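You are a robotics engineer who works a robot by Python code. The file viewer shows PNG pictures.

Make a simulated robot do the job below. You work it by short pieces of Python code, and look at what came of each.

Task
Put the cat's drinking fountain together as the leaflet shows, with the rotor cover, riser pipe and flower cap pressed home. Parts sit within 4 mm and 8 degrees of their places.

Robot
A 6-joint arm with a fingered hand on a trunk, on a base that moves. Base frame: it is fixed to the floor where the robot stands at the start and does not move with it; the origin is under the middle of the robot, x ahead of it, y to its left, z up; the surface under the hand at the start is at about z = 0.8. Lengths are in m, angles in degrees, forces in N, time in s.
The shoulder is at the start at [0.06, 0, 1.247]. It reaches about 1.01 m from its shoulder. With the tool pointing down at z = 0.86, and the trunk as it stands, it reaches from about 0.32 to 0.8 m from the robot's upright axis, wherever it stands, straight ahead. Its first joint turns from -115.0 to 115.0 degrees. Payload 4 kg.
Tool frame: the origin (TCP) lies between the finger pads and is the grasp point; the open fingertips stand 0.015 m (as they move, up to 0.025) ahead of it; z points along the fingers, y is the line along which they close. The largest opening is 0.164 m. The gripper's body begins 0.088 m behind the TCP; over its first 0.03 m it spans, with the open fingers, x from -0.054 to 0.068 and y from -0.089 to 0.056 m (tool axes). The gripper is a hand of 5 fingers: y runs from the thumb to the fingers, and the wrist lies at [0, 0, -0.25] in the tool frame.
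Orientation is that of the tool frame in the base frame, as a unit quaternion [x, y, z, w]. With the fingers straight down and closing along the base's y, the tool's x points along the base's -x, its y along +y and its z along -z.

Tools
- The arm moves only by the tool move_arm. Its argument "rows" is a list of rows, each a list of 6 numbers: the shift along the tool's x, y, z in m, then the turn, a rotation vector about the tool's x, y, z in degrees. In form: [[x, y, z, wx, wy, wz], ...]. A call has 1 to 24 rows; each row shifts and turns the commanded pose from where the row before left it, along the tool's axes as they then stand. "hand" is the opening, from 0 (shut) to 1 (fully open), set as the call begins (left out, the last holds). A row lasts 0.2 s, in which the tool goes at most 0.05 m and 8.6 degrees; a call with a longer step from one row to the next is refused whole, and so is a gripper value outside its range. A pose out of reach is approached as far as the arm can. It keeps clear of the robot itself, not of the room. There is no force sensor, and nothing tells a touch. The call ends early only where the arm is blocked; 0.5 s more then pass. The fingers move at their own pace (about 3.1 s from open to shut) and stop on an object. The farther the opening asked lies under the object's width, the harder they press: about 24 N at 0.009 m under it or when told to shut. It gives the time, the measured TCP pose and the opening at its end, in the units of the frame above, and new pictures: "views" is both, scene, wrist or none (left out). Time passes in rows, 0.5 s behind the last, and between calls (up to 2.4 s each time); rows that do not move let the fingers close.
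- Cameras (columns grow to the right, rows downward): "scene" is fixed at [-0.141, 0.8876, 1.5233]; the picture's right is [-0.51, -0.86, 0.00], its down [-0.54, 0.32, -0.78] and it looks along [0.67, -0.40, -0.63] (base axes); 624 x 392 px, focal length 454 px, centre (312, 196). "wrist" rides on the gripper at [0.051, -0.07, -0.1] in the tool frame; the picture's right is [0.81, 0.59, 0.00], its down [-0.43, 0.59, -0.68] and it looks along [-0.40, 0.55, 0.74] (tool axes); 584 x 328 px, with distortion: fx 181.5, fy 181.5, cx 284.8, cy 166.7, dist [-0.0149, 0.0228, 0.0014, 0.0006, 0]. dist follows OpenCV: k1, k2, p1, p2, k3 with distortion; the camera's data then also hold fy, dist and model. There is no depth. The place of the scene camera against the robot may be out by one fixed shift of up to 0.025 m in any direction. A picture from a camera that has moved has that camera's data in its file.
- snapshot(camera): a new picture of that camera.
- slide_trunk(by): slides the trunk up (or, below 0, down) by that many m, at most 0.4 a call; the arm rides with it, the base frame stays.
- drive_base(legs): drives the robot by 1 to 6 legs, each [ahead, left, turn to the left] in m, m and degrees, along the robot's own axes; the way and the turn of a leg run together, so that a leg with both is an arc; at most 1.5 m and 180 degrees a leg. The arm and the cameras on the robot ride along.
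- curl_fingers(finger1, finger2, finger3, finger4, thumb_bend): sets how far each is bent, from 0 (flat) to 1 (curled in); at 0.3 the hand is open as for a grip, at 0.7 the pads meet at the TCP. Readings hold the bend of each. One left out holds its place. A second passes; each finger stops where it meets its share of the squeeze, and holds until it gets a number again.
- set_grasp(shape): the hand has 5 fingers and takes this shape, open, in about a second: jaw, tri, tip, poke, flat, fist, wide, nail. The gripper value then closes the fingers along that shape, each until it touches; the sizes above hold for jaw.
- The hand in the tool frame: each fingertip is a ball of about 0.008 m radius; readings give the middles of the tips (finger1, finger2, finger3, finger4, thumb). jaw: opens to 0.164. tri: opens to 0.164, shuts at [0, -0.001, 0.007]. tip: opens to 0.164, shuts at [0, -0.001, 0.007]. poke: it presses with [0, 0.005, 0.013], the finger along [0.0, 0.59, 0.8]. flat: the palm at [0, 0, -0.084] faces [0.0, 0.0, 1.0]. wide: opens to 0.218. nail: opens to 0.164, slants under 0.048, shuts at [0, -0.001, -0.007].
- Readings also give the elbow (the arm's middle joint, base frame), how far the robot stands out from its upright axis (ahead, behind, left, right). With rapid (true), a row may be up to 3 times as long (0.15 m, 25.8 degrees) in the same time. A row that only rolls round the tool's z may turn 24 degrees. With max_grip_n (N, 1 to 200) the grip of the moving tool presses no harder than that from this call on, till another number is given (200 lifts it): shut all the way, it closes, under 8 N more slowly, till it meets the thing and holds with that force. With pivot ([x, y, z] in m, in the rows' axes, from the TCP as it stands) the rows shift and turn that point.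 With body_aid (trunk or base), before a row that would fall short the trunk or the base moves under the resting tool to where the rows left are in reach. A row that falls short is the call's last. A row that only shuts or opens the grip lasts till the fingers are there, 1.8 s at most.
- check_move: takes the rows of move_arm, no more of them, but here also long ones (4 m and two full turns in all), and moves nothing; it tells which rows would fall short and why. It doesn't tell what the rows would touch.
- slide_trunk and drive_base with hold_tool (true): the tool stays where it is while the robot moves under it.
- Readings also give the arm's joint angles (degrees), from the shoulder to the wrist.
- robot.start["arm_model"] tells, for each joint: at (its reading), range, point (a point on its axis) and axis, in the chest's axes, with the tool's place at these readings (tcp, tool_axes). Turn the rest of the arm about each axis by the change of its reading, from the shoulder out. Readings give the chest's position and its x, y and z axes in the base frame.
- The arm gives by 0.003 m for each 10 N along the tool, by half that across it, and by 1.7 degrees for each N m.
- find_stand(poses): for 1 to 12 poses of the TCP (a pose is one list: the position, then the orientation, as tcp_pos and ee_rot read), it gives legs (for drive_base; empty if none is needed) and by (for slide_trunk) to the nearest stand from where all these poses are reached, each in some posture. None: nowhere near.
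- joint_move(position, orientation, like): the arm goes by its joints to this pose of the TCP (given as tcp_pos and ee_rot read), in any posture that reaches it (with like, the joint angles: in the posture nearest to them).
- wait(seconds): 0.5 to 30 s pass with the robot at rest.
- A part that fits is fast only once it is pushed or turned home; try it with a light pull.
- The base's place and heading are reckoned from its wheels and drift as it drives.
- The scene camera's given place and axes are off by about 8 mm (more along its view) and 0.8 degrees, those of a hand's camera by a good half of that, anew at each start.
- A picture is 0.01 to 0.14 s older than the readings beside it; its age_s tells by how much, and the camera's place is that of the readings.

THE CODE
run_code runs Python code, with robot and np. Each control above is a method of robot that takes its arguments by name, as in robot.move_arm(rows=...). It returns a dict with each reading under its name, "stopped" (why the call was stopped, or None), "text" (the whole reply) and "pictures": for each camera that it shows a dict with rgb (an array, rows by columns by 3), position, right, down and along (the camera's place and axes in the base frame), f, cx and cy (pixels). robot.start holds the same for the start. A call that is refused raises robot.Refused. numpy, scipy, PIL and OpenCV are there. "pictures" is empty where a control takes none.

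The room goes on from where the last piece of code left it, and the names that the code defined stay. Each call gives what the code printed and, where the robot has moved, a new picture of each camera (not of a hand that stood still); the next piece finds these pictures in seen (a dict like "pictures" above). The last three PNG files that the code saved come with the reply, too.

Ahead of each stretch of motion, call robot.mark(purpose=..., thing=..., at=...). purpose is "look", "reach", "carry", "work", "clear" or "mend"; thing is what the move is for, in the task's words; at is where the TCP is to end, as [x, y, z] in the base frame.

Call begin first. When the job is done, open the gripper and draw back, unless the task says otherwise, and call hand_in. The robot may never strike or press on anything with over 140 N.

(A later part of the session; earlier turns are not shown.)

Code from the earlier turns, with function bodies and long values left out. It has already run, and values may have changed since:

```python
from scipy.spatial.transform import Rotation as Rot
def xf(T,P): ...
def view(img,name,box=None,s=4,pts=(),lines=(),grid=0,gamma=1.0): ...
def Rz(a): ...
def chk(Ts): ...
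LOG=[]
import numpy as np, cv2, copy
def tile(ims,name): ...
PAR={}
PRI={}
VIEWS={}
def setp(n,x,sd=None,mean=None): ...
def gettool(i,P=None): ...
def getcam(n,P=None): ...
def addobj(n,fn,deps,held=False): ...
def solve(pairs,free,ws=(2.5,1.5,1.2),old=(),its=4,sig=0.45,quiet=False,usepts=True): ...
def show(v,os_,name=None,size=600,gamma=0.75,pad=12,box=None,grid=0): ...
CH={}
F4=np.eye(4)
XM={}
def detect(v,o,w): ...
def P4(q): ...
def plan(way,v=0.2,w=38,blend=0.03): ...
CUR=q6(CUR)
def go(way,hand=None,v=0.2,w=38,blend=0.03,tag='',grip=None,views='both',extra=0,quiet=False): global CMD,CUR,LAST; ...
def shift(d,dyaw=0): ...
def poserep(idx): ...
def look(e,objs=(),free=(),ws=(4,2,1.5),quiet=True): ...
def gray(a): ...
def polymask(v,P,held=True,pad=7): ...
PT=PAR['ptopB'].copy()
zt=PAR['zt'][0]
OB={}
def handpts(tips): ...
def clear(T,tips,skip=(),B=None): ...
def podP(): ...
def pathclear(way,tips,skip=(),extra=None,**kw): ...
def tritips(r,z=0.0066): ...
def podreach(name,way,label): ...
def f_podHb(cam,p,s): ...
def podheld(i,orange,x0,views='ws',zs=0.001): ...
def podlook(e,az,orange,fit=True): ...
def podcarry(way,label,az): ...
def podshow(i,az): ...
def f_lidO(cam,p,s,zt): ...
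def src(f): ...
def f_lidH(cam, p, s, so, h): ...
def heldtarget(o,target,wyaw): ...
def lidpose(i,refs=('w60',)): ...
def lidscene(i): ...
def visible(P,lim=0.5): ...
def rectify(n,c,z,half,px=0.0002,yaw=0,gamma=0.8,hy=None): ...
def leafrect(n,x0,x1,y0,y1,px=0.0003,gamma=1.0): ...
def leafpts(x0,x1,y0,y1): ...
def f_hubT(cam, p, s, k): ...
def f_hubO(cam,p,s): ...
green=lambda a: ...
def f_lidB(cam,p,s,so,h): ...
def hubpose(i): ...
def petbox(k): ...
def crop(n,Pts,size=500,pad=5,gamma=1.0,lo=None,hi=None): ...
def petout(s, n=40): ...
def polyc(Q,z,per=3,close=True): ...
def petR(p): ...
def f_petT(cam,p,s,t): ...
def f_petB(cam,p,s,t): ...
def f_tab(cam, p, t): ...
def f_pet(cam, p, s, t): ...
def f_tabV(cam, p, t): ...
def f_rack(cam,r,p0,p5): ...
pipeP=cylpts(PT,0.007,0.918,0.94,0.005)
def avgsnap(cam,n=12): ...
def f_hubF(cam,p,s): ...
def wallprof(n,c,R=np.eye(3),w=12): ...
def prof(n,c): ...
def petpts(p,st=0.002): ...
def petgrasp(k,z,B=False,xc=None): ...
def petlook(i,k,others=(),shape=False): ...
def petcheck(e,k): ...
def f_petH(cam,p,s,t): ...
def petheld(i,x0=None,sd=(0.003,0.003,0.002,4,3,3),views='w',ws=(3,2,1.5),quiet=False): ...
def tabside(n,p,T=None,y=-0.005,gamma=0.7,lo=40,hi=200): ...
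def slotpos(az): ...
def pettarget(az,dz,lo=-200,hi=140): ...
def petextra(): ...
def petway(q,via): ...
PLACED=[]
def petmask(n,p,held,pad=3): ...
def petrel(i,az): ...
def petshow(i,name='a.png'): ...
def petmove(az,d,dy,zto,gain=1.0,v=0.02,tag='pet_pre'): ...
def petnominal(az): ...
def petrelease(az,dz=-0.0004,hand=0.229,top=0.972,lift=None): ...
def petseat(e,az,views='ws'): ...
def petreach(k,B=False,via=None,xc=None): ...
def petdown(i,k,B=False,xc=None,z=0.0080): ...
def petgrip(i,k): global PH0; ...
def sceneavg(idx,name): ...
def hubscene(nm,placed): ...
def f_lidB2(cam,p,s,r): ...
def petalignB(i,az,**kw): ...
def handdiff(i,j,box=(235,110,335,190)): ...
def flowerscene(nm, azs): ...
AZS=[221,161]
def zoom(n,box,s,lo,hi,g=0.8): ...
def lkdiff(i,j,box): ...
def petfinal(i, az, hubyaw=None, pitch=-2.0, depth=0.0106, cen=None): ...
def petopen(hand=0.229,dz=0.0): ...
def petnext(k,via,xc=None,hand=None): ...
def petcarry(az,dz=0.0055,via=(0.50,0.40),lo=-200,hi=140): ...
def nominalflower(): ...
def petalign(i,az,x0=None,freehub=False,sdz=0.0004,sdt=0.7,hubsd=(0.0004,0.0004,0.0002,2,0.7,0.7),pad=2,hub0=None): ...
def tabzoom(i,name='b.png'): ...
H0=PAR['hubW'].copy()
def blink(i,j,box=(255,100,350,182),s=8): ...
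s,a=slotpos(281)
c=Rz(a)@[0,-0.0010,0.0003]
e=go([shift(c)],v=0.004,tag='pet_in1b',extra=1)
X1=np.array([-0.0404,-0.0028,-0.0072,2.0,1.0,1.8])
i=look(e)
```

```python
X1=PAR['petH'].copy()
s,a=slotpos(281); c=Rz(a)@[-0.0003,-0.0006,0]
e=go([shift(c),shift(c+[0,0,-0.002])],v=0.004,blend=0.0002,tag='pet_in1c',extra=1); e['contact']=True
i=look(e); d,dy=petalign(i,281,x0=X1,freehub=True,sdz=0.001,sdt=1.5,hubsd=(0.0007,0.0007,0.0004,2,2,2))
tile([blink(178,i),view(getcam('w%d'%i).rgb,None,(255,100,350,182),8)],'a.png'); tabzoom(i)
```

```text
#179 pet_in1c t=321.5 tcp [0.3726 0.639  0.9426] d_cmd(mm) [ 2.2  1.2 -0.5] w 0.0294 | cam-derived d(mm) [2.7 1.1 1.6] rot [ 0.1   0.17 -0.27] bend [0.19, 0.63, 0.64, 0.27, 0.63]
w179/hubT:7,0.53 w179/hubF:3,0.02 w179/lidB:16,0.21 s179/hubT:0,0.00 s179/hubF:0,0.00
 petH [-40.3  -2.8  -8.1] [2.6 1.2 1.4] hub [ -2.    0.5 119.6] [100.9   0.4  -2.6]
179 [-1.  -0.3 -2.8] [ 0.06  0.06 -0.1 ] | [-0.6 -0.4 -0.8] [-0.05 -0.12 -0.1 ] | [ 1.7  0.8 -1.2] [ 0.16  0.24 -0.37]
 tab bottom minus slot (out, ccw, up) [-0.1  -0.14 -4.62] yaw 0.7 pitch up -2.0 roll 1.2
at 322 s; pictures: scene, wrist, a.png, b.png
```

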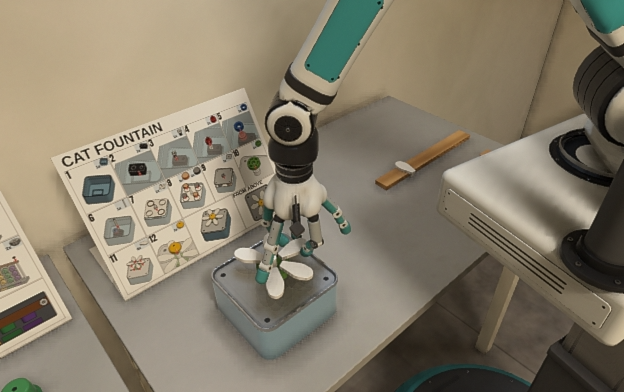

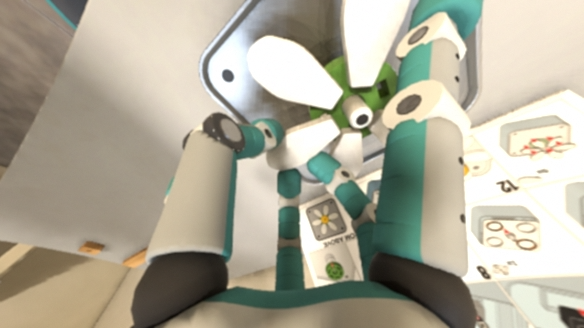

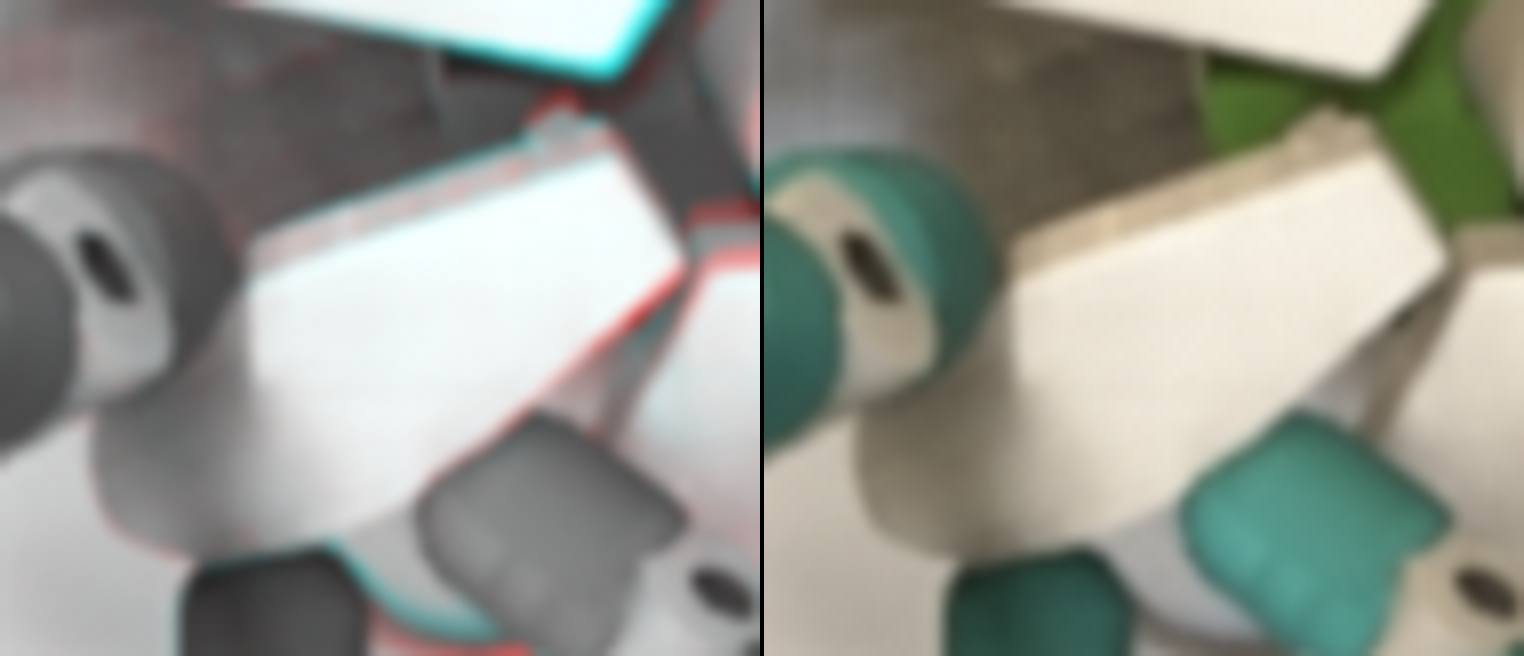

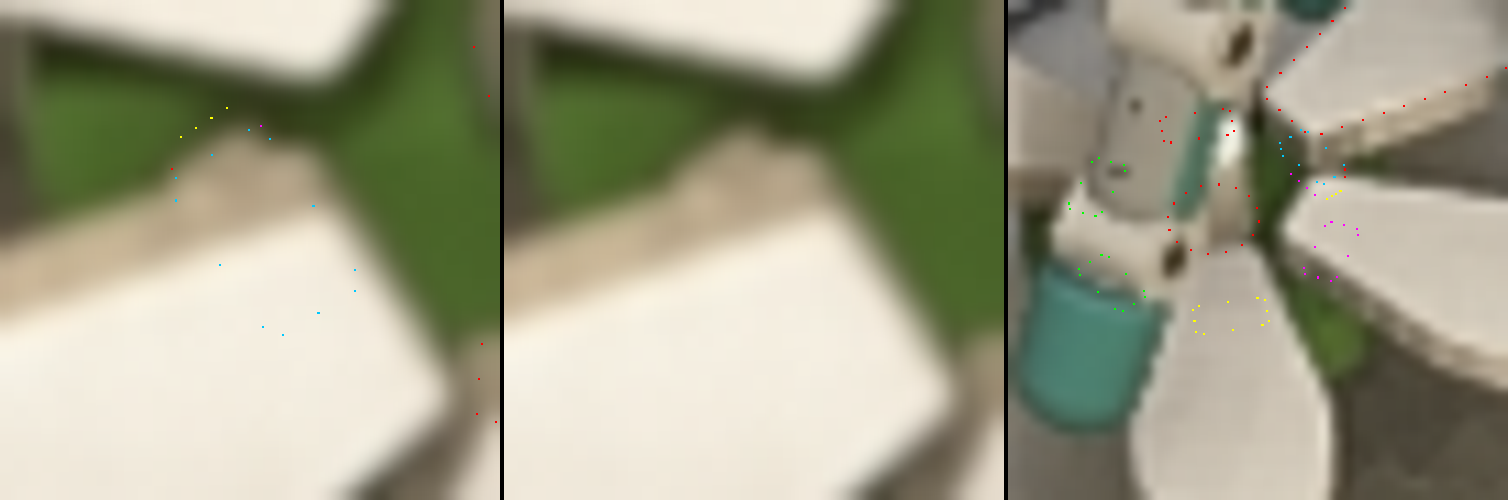

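```python
def hubR(h): return Rot.from_rotvec([h[4],h[5],0],degrees=True).as_matrix()@Rz(h[3])
def pose6(x,R):
    yw=np.degrees(np.arctan2(R[1,0],R[0,0])); tl=Rot.from_matrix(R@Rz(yw).T).as_rotvec(degrees=True); return np.r_[x,yw+tl[2],tl[:2]]
REL={}
def setrel(k,p,h): Rh=hubR(h); REL[k]=((p[:3]-h[:3])@Rh,Rh.T@petR(p))
def flpose(k,h): Rh=hubR(h); return pose6(h[:3]+Rh@REL[k][0],Rh@REL[k][1])
def addfl(k):
    addobj('flr%d'%k,lambda cam,h,s,t,k=k:f_petT(cam,flpose(k,h),s,t),['hubW','petS','petT']); CH['flr%d'%k]=CH['petT0']
def heldmask(v_,held): return polymask(v_,pipeP,False,pad=3)|(petmask(v_,held,True,3) if held is not None else False)
def relfit(i,ks,h,held):
    for k in ks:
        setp('petW',PLACED[k],[0.001,0.001,0.0005,2,2,2]); vs=['w%d'%i,'s%d'%i]; sv={v_:XM.get(v_) for v_ in vs}
        for v_ in vs: XM[v_]=heldmask(v_,held)
        solve([(v_,'petWT') for v_ in vs],['petW'],ws=(2,1.5,1.2),quiet=True); PLACED[k]=PAR['petW'].copy(); setrel(k,PLACED[k],h); addfl(k)
def hubtrack(i,ks,held,sd=(0.001,0.001,0.0004,4,3,3),views='ws',freepose=False):
    vs=[c+str(i) for c in views]; PRI['hubW']=(np.r_[PT[:2],zt+0.1197,PAR['hubW'][3],0,0],np.array(sd))
    for v_ in vs: XM[v_]=heldmask(v_,held)
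    SD=solve([(v_,'flr%d'%k) for v_ in vs for k in ks],['hubW'],ws=(5,3,2,1.3)); h=PAR['hubW']
    for k in REL: PLACED[k]=flpose(k,h); OB['fl%d'%k]=petpts(PLACED[k])
    print(' hub',((h[:3]-[*PT[:2],zt])*1e3).round(1),h[3:].round(1))
PHn=PAR['petH'].copy()
relfit(175,range(4),np.array(H0),np.array([-0.0404,-0.0029,-0.0085,2.3,0.4,0]))
PAR['hubW']=np.array(H0)
for j in (176,177,178,179): hubtrack(j,range(4),PHn)
d,dy=petrel(i,281)
tile([show(c+'179',['hubT','hubF']+['flr%d'%k for k in range(4)],size=750,pad=5,gamma=0.9) for c in 'ws'],'a.png')
```

```text
w176/flr0:36,0.17 w176/flr1:25,0.07 w176/flr2:25,0.17 w176/flr3:7,0.18 s176/flr0:38,0.11 s176/flr1:31,0.13 s176/flr2:7,0.13 s176/flr3:32,0.06
 hub [ -1.2  -0.2 119.9] [100.4   0.   -0.2]
w177/flr0:36,0.16 w177/flr1:25,0.08 w177/flr2:25,0.22 w177/flr3:6,0.16 s177/flr0:38,0.11 s177/flr1:31,0.14 s177/flr2:6,0.12 s177/flr3:32,0.07
 hub [ -1.1   0.5 119.9] [100.3   0.1  -0.2]
w178/flr0:36,0.11 w178/flr1:25,0.09 w178/flr2:24,0.20 w178/flr3:5,0.16 s178/flr0:38,0.14 s178/flr1:28,0.13 s178/flr2:6,0.09 s178/flr3:32,0.10
 hub [ -1.2   0.6 120. ] [99.6  0.1 -0.2]
w179/flr0:36,0.12 w179/flr1:25,0.07 w179/flr2:22,0.14 w179/flr3:5,0.26 s179/flr0:37,0.10 s179/flr1:27,0.13 s179/flr2:4,0.22 s179/flr3:31,0.13
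 hub [ -1.2   0.7 119.7] [97.4  0.2 -0.3]
 tab bottom minus slot (out, ccw, up) [-0.03  0.22 -4.65] yaw 4.2 pitch up -2.0 roll 1.2
at 322 s; pictures: a.png
```

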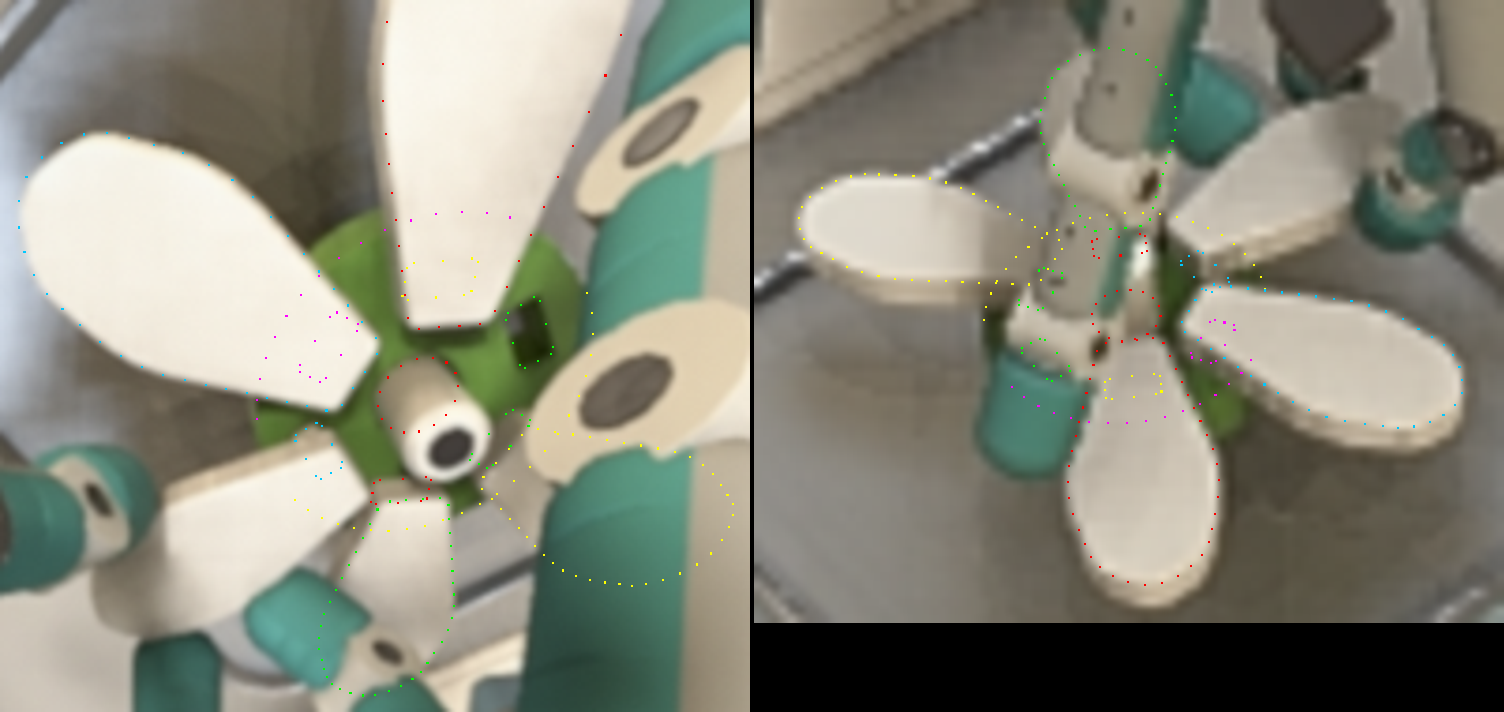

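```python
PAR['petH']=PHn.copy(); PAR['petH'][4]=0.0
q=petfinal(i,281,hubyaw=101.6,depth=0.0092,pitch=-2.2,cen=PT[:2]+[-0.0006,0.0003])
e=go([q],v=0.012,w=6,tag='pet_in2',extra=1); e['contact']=True
i=look(e); n='w%d'%i
def pettrack(i,az,ks,x0,sdz=0.0007,sdt=1.5,hubsd=(0.001,0.001,0.0004,4,3,3)):
    n='w%d'%i; s='s%d'%i; PRI['p%d'%i]=(np.zeros(6),np.array([0.001]*3+[0.002]*3)); PRI['hubW']=(np.r_[PT[:2],zt+0.1197,PAR['hubW'][3],0,0],np.array(hubsd))
    PRI['petH']=(np.array(x0),np.array([0.003,0.003,sdz,4,sdt,sdt])); solve([(n,'petHT')],['petH'],ws=(2,1.5),quiet=True)
    XM.pop(n,None); detect(n,'ptopB',3); XM[n]=heldmask(n,PAR['petH'])
    for p in PLACED: XM[n]=XM[n]|petmask(n,p,False,7)
    solve([(n,'lidB')],['p%d'%i],ws=(3,2),old=[(n,'ptopB')],quiet=True)
    for it,ws in enumerate([(5,3,2),(1.5,1.2)]):
        XM.pop(n,None); detect(n,'ptopB',2); detect(s,'petHT',1.5)
        for v_ in (n,s):
            XM[v_]=heldmask(v_,PAR['petH'])
            for p in PLACED: XM[v_]=XM[v_]|petmask(v_,p,False,3)
        detect(n,'lidB',1.5); extra=[]
        if it: extra=[(n,'hubT'),(n,'hubF')]; [detect(*x,1.3) for x in extra]
        for v_ in (n,s): XM[v_]=heldmask(v_,PAR['petH'])
        SD=solve([(v_,'flr%d'%k) for v_ in (n,s) for k in ks],['hubW','p%d'%i,'petH'],ws=ws,old=[(n,'lidB'),(n,'ptopB'),(n,'petHT')]+([(s,'petHT')] if it else [])+extra,quiet=True)
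        for k in REL: PLACED[k]=flpose(k,PAR['hubW']); OB['fl%d'%k]=petpts(PLACED[k])
    p=PAR['petH']; print(' petH',(p[:3]*1e3).round(1),p[3:].round(1),'hub',((PAR['hubW'][:3]-[*PT[:2],zt])*1e3).round(1),PAR['hubW'][3:].round(1)); poserep([i])
    B=handpts(np.array(LOG[i]['r']['fingertips'])); print(' room',[(int(f),float(clear(gettool(i),None,['hub','lid','basin'],B[B[:,4]==f])[0])) for f in (0,1,4)])
    return petrel(i,az)
PAR['hubW'][3]=100.5
for k in REL: PLACED[k]=flpose(k,PAR['hubW'])
d,dy=pettrack(i,281,range(4),PHn)
tile([show(c+str(i),['petHT']+['flr%d'%k for k in range(4)],size=750,pad=5,gamma=0.9) for c in 'ws'],'a.png')
```

```text
move [ 2.2  0.2 -5.5] [-0.   0.1  0. ]
#180 pet_in2 t=322.6 tcp [0.375  0.6378 0.937 ] d_cmd(mm) [ 2.5 -0.1 -0.5] w 0.0278 | cam-derived d(mm) [ 2.  -0.8  1.2] rot [-0.06  0.29 -0.28] bend [0.18, 0.63, 0.64, 0.27, 0.63]
 petH [-40.4  -2.7  -8.1] [2.7 0.6 1.6] hub [ -0.7  -0.  119.9] [98.8  0.7  0. ]
180 [-0.3  0.6 -2.2] [ 0.06 -0.02 -0.05] | [-0.7 -0.1 -0.5] [-0.07 -0.04 -0.16] | [ 1.7 -0.2 -1. ] [ 0.    0.26 -0.34]
 room [(0, 1.2), (1, 0.3), (4, 11.0)]
 tab bottom minus slot (out, ccw, up) [  0.23   1.24 -10.04] yaw 2.9 pitch up -2.2 roll 0.5
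at 323 s; pictures: scene, wrist, a.png
```

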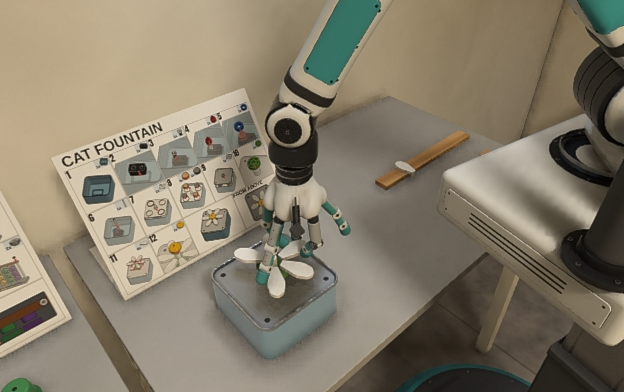

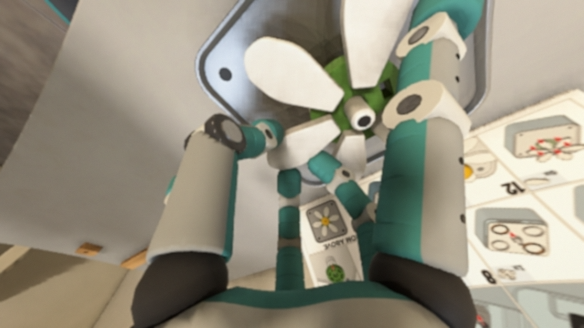

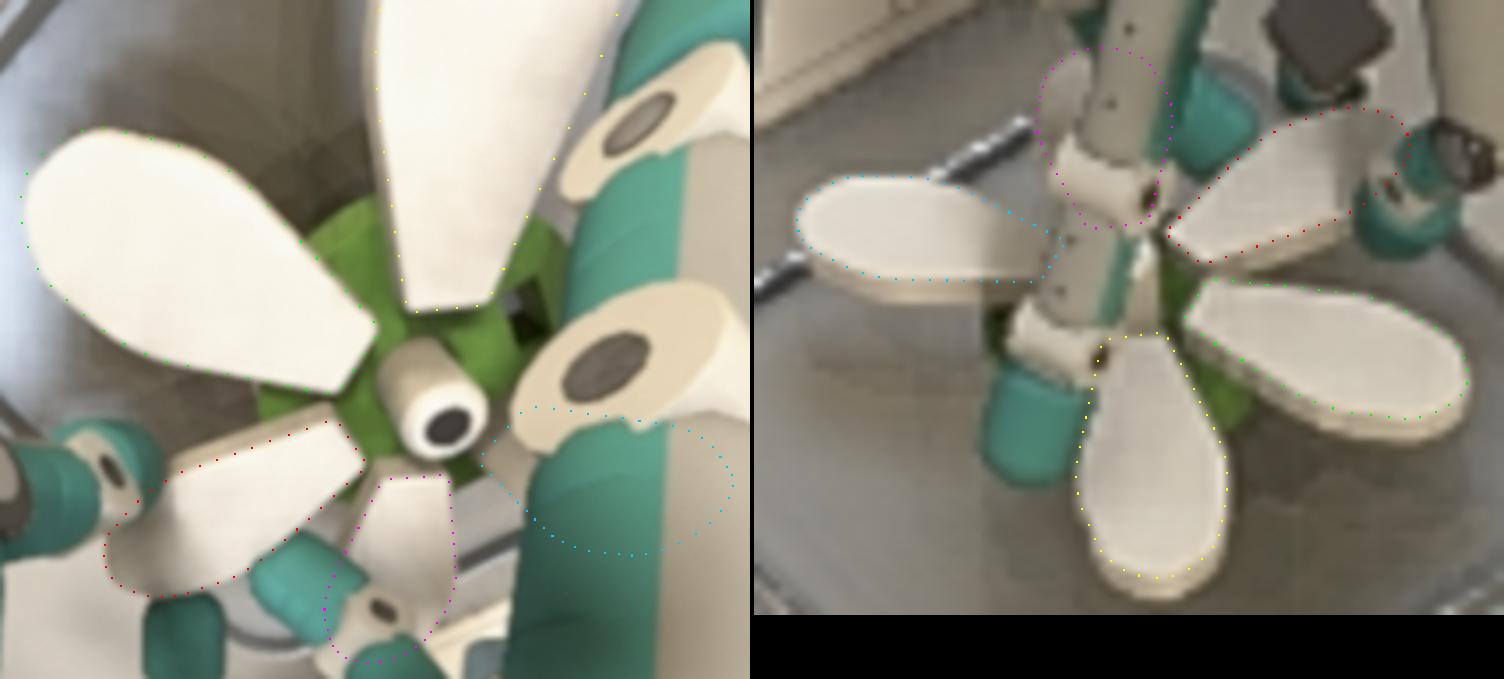

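```python
T=gettool(i)@F4; p=PAR['petH']; AZS.append(281); PLACED.append(pose6(xf(T,p[:3]),T[:3,:3]@petR(p))); OB['fl4']=petpts(PLACED[4]); setrel(4,PLACED[4],PAR['hubW']); addfl(4)
e=petopen(hand=0.207)
def petnext(k,via,xc=None,hand=None):
    a=petgrasp(k,zt+0.052,False,xc); c=CUR.copy(); y=lambda f:c[3]+(a[3]-c[3])*f
    dirn=(np.array(via)-c[:2]); dirn/=np.linalg.norm(dirn)
    e=go([[c[0],c[1],c[2]+0.014,c[3],c[4],c[5]]],v=0.05,tag='pet_up',views='none')
    way=[[c[0],c[1],0.978,c[3],0,0],[*(c[:2]+dirn*0.12),0.978,y(0.25),0,0],[*via,0.95,y(0.55),0,0],[a[0],a[1],0.895,y(0.97),0,0],a]
    Q=plan(way,0.21,40,0.015); cl=[clear(P4(x),tritips(0.0268)) for x in Q]; print([(float(x[0]),x[1],x[2]) for x in cl if x[0]<18]); assert min(x[0] for x in cl[1:])>5
    t=chk([P4(x) for x in Q[:24]]); assert t.startswith('every'),t
    robot.mark(purpose='reach',thing='petal',at=[float(a[0]),float(a[1]),zt+0.0287])
    e=go(way,hand=hand,v=0.21,w=40,blend=0.015,tag='pet%d_above'%k,extra=1); return look(e)
i=petnext(1,(0.50,0.42),xc=0.0395,hand=0.229); n='w%d'%i
petlook(i,1,())
def flowerrep():
    for k,az in enumerate(AZS):
        p=PLACED[k]; R=petR(p); a=PAR['basin'][2]+60*np.round((az-PAR['basin'][2])/60); Rl=Rz(a).T@R; nom=np.r_[PT[:2],0.9209+0.0078]+Rz(a)@[0.0145,0,0]
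        print('  petal',az,'root',((p[:3]-nom)@Rz(a)*1e3).round(1),'middle',((p[:3]+R@[0.03,0,0]-nom)@Rz(a)*1e3-[30,0,0]).round(1),'yaw',round((p[3]-a+180)%360-180,1),'pitch up',round(np.degrees(Rl[2,0]),1),'roll',round(np.degrees(Rl[2,1]),1))
s='s%d'%i; hubtrack(i,range(4),None,views='s')
setp('petW',PLACED[4],[0.001,0.001,0.0005,3,3,3]); solve([(s,'petWT')],['petW'],ws=(2,1.5,1.2)); PLACED[4]=PAR['petW'].copy(); setrel(4,PLACED[4],PAR['hubW']); flowerrep()
tile([show(n,['petT1','petB1'],size=600,pad=20,gamma=0.7),show(s,['hubT']+['flr%d'%k for k in range(5)],size=800,pad=8,gamma=0.9)],'a.png')
```

```text
#181 pet_open t=324.0 tcp [0.3751 0.6379 0.9371] d_cmd(mm) [ 2.6 -0.  -0.4] w 0.0334 bend [0.18, 0.61, 0.62, 0.25, 0.62]
[[0.0979, -0.0322, 0.0009], [0.0167, 0.02, 0.007], [-0.0141, 0.0195, 0.007], [-0.0913, -0.0302, 0.0053], [0.0, -0.025, 0.0064]]
#182 pet_up t=324.9 tcp [0.3745 0.6395 0.9508] d_cmd(mm) [ 2.   1.6 -0.7] w 0.0341 bend [0.09, 0.62, 0.62, 0.12, 0.62]
[]
#183 pet1_above t=328.4 tcp [0.5878 0.2071 0.8508] d_cmd(mm) [ 0.6 -0.7 -2.5] w 0.0372 | cam-derived d(mm) [ 0.5 -0.2 -0.1] rot [ 0.22  0.07 -0.13] bend [0.0, 0.61, 0.61, 0.0, 0.61]
w183/petT1:35,0.13 w183/petB1:9,0.16
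  pet1 [ 0.549   0.1982  0.8213 11.3599  0.      0.    ] sd(e-3) [  0.6   0.6   0.  378.6   0.    0. ]
  p183 [0.     0.0001 0.0002 0.0003 0.0001 0.    ] sd(e-3) [0.6 0.6 0.4 2.  2.  2. ]
 tool in petal frame [39.6  1.6 31. ] yaw -0.11
s183/flr0:42,0.10 s183/flr1:37,0.09 s183/flr2:37,0.06 s183/flr3:42,0.11
 hub [ -0.7  -0.1 119.7] [102.    0.5  -0. ]
s183/petWT:42,0.07
  petal 221 root [1.7 0.1 1.1] middle [ 1.7 -0.1 -0.4] yaw -0.3 pitch up -3.0 roll 2.3
  petal 161 root [1.4 0.8 1.1] middle [ 1.4  1.2 -1. ] yaw 0.9 pitch up -4.0 roll 0.2
  petal 341 root [ 1.8 -0.1  0.6] middle [ 1.7  0.2 -1.3] yaw 0.7 pitch up -3.7 roll -0.2
  petal 41 root [1.8 0.1 0.7] middle [ 1.7  0.3 -1.4] yaw 0.3 pitch up -4.0 roll 0.1
  petal 281 root [2.  0.9 0.3] middle [ 1.9  1.4 -1.8] yaw 0.8 pitch up -4.1 roll 1.0
at 328 s; pictures: scene, wrist, a.png
```

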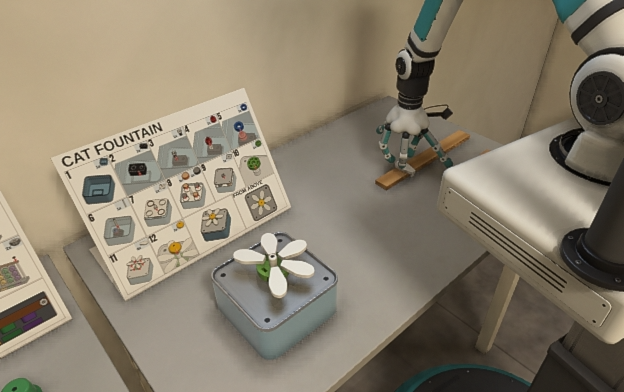

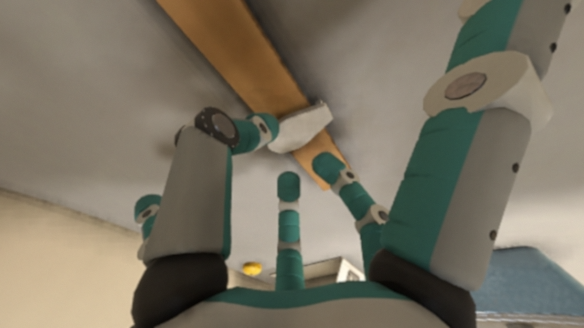

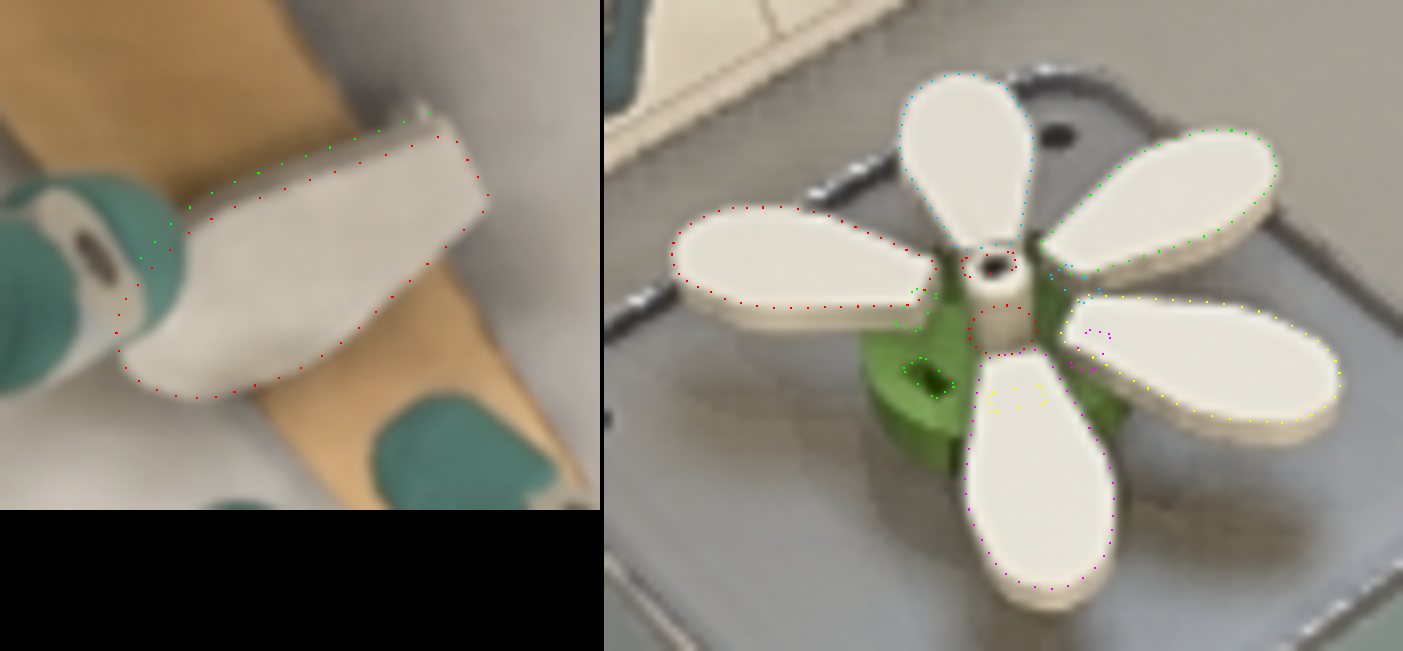

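```python
for k in range(5): OB['fl%d'%k]=petpts(PLACED[k])
i=petdown(i,1,xc=0.0392); n='w%d'%i
tile([show(n,['petT1','petB1'],size=700,pad=30,gamma=0.7)],'a.png')
```

```text
d [ -0.2  -0.9 -23.7]
#184 pet_down t=329.1 tcp [0.5873 0.2066 0.8292] d_cmd(mm) [ 0.2 -0.3 -0.4] w 0.0379 | cam-derived d(mm) [0.5 0.4 1.7] rot [ 0.04  0.09 -0.09] bend [0.0, 0.61, 0.61, 0.0, 0.61]
w184/petT1:38,0.10 w184/petB1:8,0.07
 tool in petal frame [38.8  1.7  8.5]
[[22.6, 23.9, 3.0], [55.0, 23.6, 2.2], [39.1, -23.7, 2.9]]
at 329 s; pictures: scene, wrist, a.png
```

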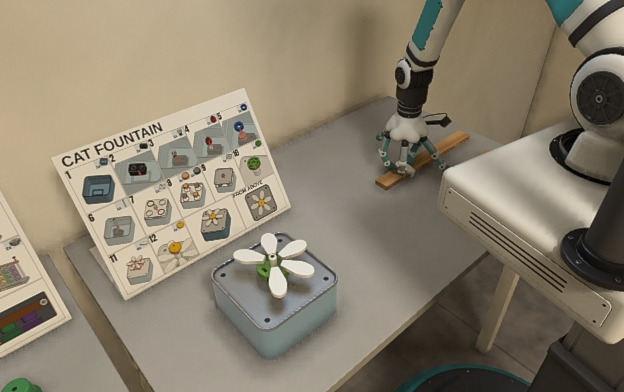

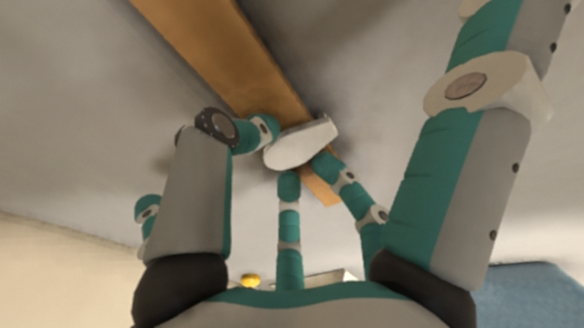

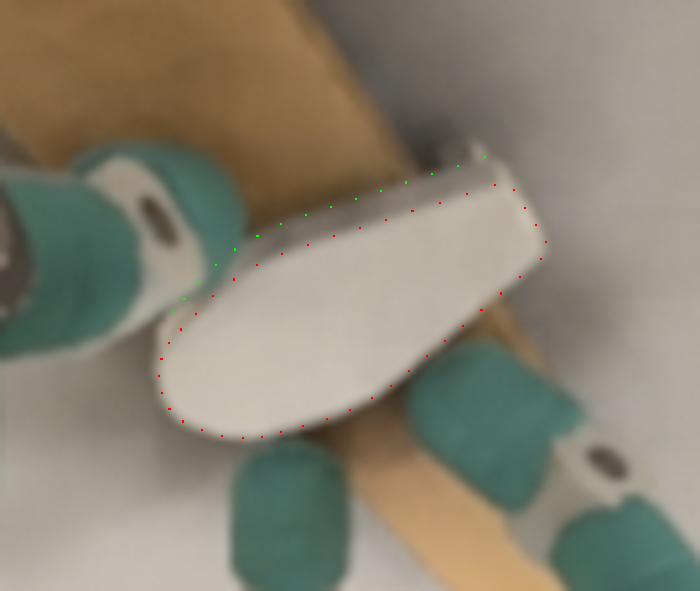

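```python
j=petgrip(i,1); PG=PAR['petH'].copy()
PAR['petH']=PG+[0,-0.0008,0,1.3,0,0]
i=petcarry(101,via=(0.50,0.45))
d,dy=pettrack(i,101,range(5),PG,sdz=0.0004,sdt=0.7)
tile([show(c+str(i),['petHT','hubT']+['flr%d'%k for k in range(5)],size=750,pad=5,gamma=0.9) for c in 'ws'],'a.png'); tabzoom(i)
```

```text
PH0 [-38.8  -1.8  -8.5] [ 0.1 -0.1 -0.1]
#185 pet_grip t=330.2 tcp [0.5872 0.2052 0.8279] d_cmd(mm) [ 0.1 -1.7 -1.7] w 0.0291 | cam-derived d(mm) [ 0.8 -1.7  0.8] rot [-0.06 -0.14 -0.07] bend [0.1, 0.63, 0.64, 0.1, 0.63]
[[0.0132, 0.0179, 0.0064], [-0.012, 0.0172, 0.0063], [-0.0003, -0.0213, 0.0063]]
w185/petHT:28,0.10
 petH [-38.8  -1.1  -8.5] [ 0.2 -0.5 -0.4] grip point [-0.8 -1.  -8.3] sd [0.2 0.3 0.4] [0.5 0.5 0.4]
[(9.1, 'rack', 7), (10.3, 'pipe', 7), (5.4, 'fl1', 7)]
#186 pet_over t=334.6 tcp [0.3517 0.7444 0.9545] d_cmd(mm) [3.1 0.3 0.8] w 0.0284 | cam-derived d(mm) [3.4 1.4 0.9] rot [ 0.25  0.18 -0.33] bend [0.27, 0.63, 0.64, 0.27, 0.63]
 petH [-38.6  -2.1  -9.1] [ 2.1 -0.7  0. ] hub [ -1.8   0.2 120.3] [102.3   0.1  -0.3]
186 [ 0.3 -1.3  0.8] [-0.08  0.17 -0.04] | [ 0.7 -0.2  0.9] [-0.16  0.18 -0.07] | [3.8 0.1 1.7] [ 0.17  0.35 -0.37]
 room [(0, 14.1), (1, 16.8), (4, 19.2)]
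 tab bottom minus slot (out, ccw, up) [-1.14 -3.02  6.89] yaw -0.1 pitch up -0.2 roll 0.1
at 335 s; pictures: scene, wrist, a.png, b.png
```

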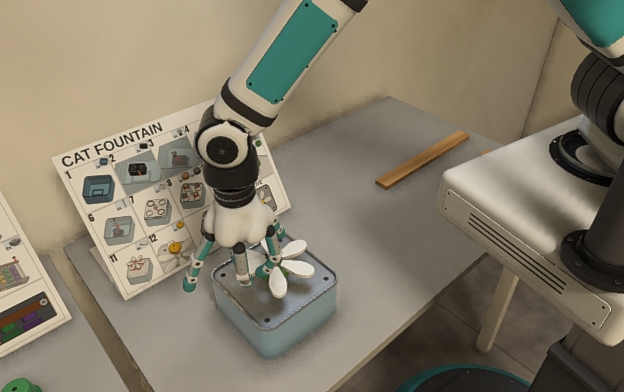

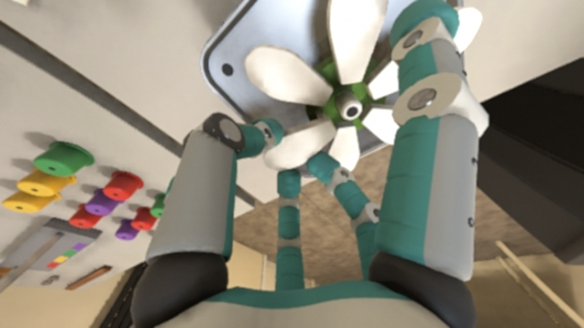

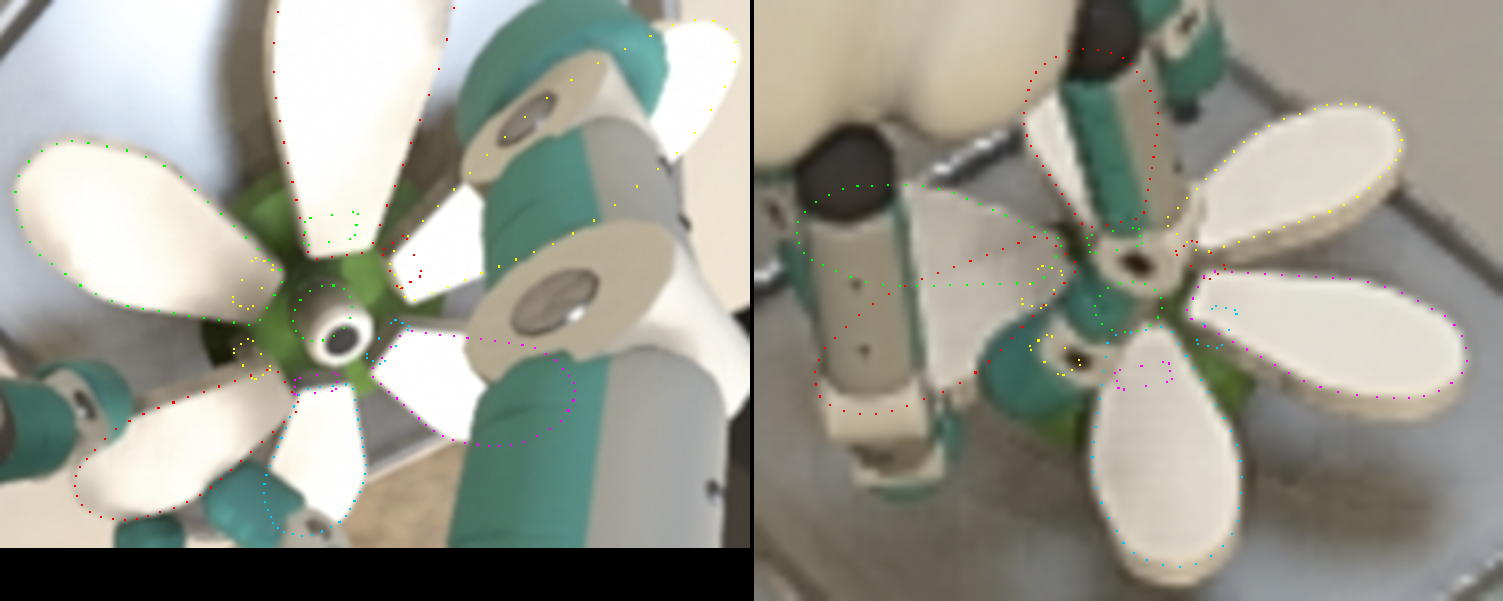

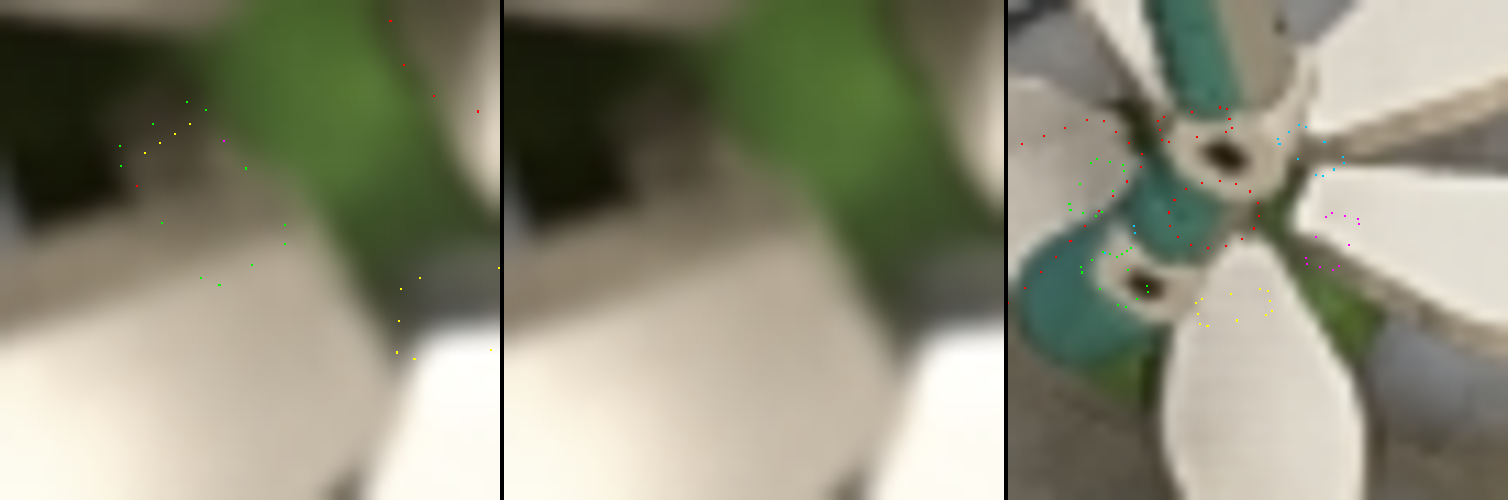

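```python
n='w%d'%i; VIEWS[n]['cam'].rgb=avgsnap('wrist',16); sceneavg([183,184,185],'sC')
# hand pose from lid, pipe and held petal only
def toolonly(i):
    n='w%d'%i; XM.pop(n,None); detect(n,'ptopB',2); XM[n]=heldmask(n,PAR['petH'])
    for p in PLACED: XM[n]=XM[n]|petmask(n,p,False,4)
    SD=solve([(n,'lidB')],['p%d'%i],ws=(2,1.5),old=[(n,'ptopB')]); poserep([i]); return SD
toolonly(i)
# each placed petal from the far-side hand picture and the clear scene picture
for k in range(5):
    setp('fp%d'%k,PLACED[k],[0.002,0.002,0.002,3,3,3]); addobj('fpT%d'%k,f_petT,['fp%d'%k,'petS','petT']); CH['fpT%d'%k]=CH['petT0']
XM['sC']=heldmask('sC',None); XM[n]=heldmask(n,PAR['petH'])
FP=[(v_,'fpT%d'%k) for v_ in (n,'sC') for k in range(5)]
SD=solve(FP,['fp%d'%k for k in range(5)]+['p%d'%i],ws=(2.5,1.5,1.2),old=[(n,'lidB'),(n,'ptopB')]); poserep([i])
for k in range(5): PLACED[k]=PAR['fp%d'%k].copy()
flowerrep()
for v_ in (n,'sC'):
    for p in PLACED: XM[v_]=XM[v_]|petmask(v_,p,False,2)
PRI['hubW']=(np.array([PT[0]-0.0005,PT[1],zt+0.1197,102,0,0]),np.array([0.0007,0.0007,0.0003,1.0,0.3,0.3])); PAR['hubW']=PRI['hubW'][0].copy()
SD=solve([('sC','hubT'),('sC','hubF'),(n,'hubF')],['hubW'],ws=(2,1.5,1.2)); h=PAR['hubW']; print(((h[:3]-[*PT[:2],zt])*1e3).round(1),h[3:].round(1),(SD['hubW'][:3]*1e3).round(2))
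d,dy=petrel(i,101)
c=getcam(n); sv=c.rgb; box=(302,100,346,140)
VIEWS[n]['cam'].rgb=np.clip((sv/110)**0.8*255,0,255)
tile([show(n,['hubT','hubF','tabH'],size=560,box=box,gamma=1.0),view(VIEWS[n]['cam'].rgb,None,box,560/44),show('sC',['hubT','hubF'],size=500,pad=4)],'b.png'); VIEWS[n]['cam'].rgb=sv
```

```text
w186/lidB:18,0.25
186 [-0.4 -1.3  0.1] [-0.04  0.03 -0.06] | [-0.  -0.2  0.1] [-0.12  0.04 -0.1 ] | [3.1 0.1 1. ] [ 0.2   0.21 -0.4 ]
w186/fpT0:14,0.09 w186/fpT1:24,0.06 w186/fpT2:24,0.09 w186/fpT3:38,0.23 w186/fpT4:20,0.05 sC/fpT0:42,0.05 sC/fpT1:36,0.13 sC/fpT2:36,0.06 sC/fpT3:42,0.17 sC/fpT4:42,0.07
186 [-0.  -1.3  0.7] [-0.07  0.06 -0.08] | [ 0.3 -0.2  0.8] [-0.15  0.08 -0.11] | [3.4 0.1 1.6] [ 0.17  0.25 -0.41]
  petal 221 root [ 2.1 -0.8  2.2] middle [ 2.1 -0.7  0.3] yaw 0.3 pitch up -3.7 roll 1.0
  petal 161 root [2.5 0.6 2.4] middle [2.4 1.2 0.1] yaw 1.1 pitch up -4.4 roll -0.5
  petal 341 root [ 0.4 -0.3  1.2] middle [ 0.4  0.3 -0.4] yaw 1.1 pitch up -3.1 roll -0.3
  petal 41 root [0.7 0.9 2.2] middle [0.6 1.6 0.1] yaw 1.5 pitch up -4.2 roll -1.7
  petal 281 root [ 1.2 -0.4  2.2] middle [ 1.1 -0.1  0. ] yaw 0.6 pitch up -4.3 roll 0.5
sC/hubT:12,0.17 sC/hubF:6,0.21 w186/hubF:4,0.35
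[ -0.8   0.2 119.7] [102.1  -0.1   0. ] [0.2  0.27 0.25]
 tab bottom minus slot (out, ccw, up) [-0.78 -1.6   7.53] yaw 0.1 pitch up -0.2 roll -0.0
at 335 s; pictures: b.png
```

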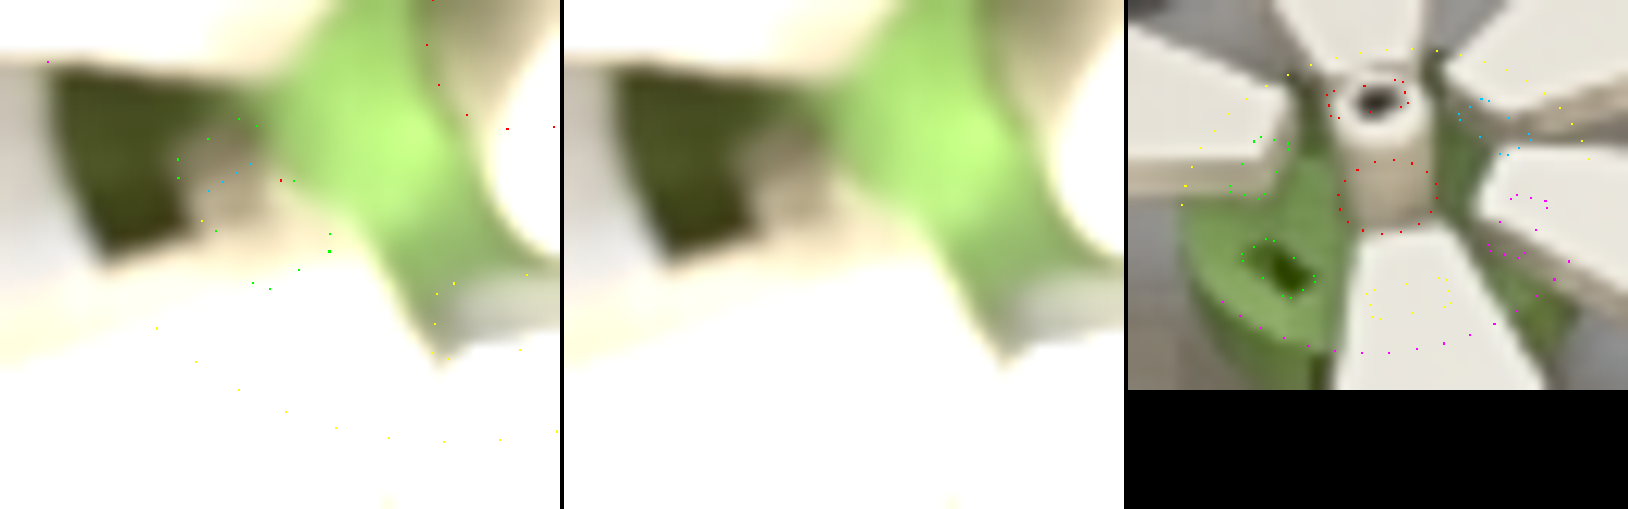

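```python
for k in range(5): setrel(k,PLACED[k],PAR['hubW']); OB['fl%d'%k]=petpts(PLACED[k])
PH0=PAR['petH'].copy(); PH0[2]=-0.0088; H0=PAR['hubW'].copy()
e=petmove(101,d,0,0.0018,0.85,v=0.02)
i=look(e); d,dy=pettrack(i,101,range(5),PH0,sdz=0.0004,sdt=0.7)
def slotzoom(i,hi=110):
    n='w%d'%i; sv=VIEWS[n]['cam'].rgb=avgsnap('wrist',10); box=(302,100,346,140)
    VIEWS[n]['cam'].rgb=np.clip((sv/hi)**0.8*255,0,255)
    tile([show(n,['hubT','tabH'],size=560,box=box,gamma=1.0),view(VIEWS[n]['cam'].rgb,None,box,560/44)],'b.png'); VIEWS[n]['cam'].rgb=sv
slotzoom(i,140)
```

```text
#187 pet_pre t=335.4 tcp [0.3502 0.745  0.9478] d_cmd(mm) [ 3.1  0.5 -0.1] w 0.0284 | cam-derived d(mm) [2.6 1.3 1.9] rot [ 0.36  0.13 -0.42] bend [0.27, 0.63, 0.64, 0.27, 0.63]
 petH [-38.4  -1.8  -9.4] [ 1.9 -0.7  0.1] hub [ -1.    0.1 119.5] [102.1  -0.3   0.2]
187 [ 0.4 -0.6 -0.6] [-0.15  0.08 -0.01] | [-0.1  0.2  1.5] [-0.12  0.04 -0.14] | [2.9 0.7 1.3] [ 0.2   0.21 -0.44]
 room [(0, 8.5), (1, 11.5), (4, 16.3)]
 tab bottom minus slot (out, ccw, up) [0.83 0.13 1.49] yaw -0.2 pitch up -0.3 roll -0.0
at 335 s; pictures: scene, wrist, b.png
```

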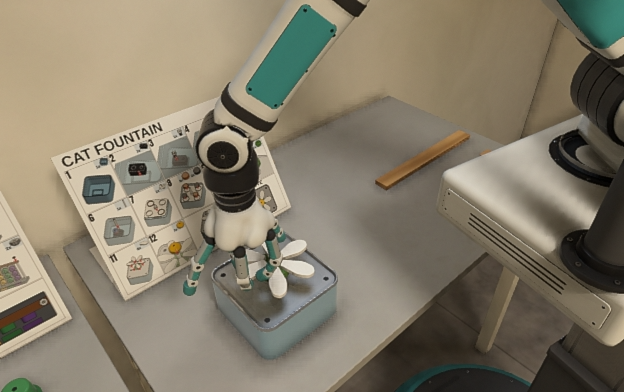

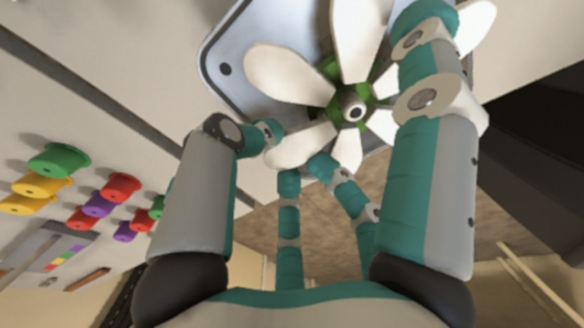

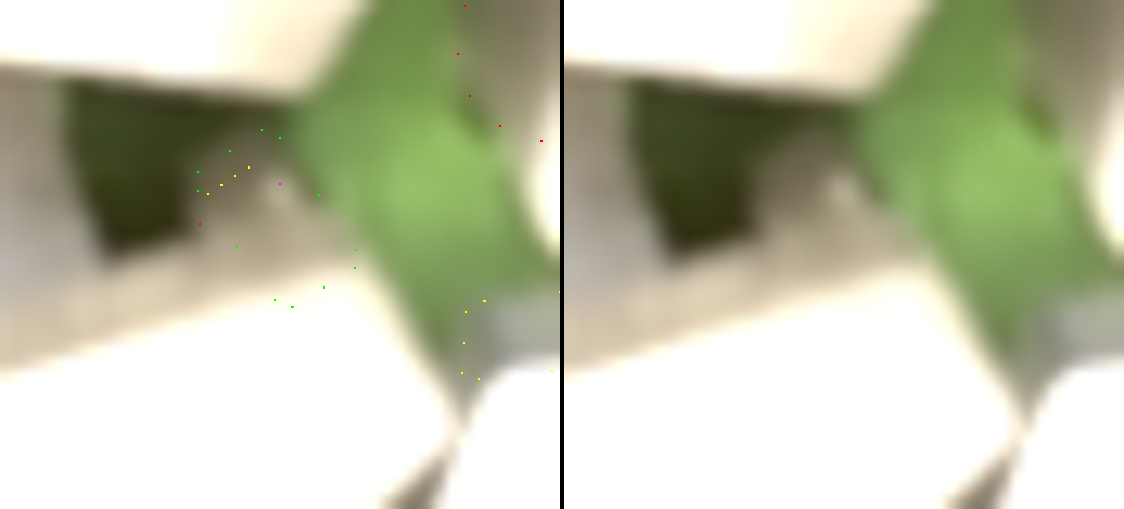

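```python
e=petmove(101,d*[1,0,1],0,0.0007,0.8,v=0.01); e['contact']=True
PH0[2]=-0.0090
i=look(e); d,dy=pettrack(i,101,range(5),PH0,sdz=0.0004,sdt=0.7); slotzoom(i,140)
```

```text
#188 pet_pre t=335.9 tcp [0.3503 0.744  0.9471] d_cmd(mm) [ 3.   0.2 -0.1] w 0.0284 | cam-derived d(mm) [2.3 1.5 1.4] rot [ 0.34  0.08 -0.36] bend [0.27, 0.63, 0.64, 0.27, 0.63]
 petH [-38.5  -1.6  -9.2] [ 1.3 -0.8 -0. ] hub [ -1.    0.1 119.5] [102.7  -0.3   0.2]
188 [ 0.2 -0.8 -0.4] [-0.14  0.1  -0.02] | [-0.5  0.6  1.1] [-0.13  0.   -0.08] | [2.5 0.7 1. ] [ 0.2   0.17 -0.38]
 room [(0, 7.9), (1, 10.5), (4, 15.1)]
 tab bottom minus slot (out, ccw, up) [0.28 0.37 0.56] yaw -1.3 pitch up -0.1 roll -0.2
at 336 s; pictures: scene, wrist, b.png
```

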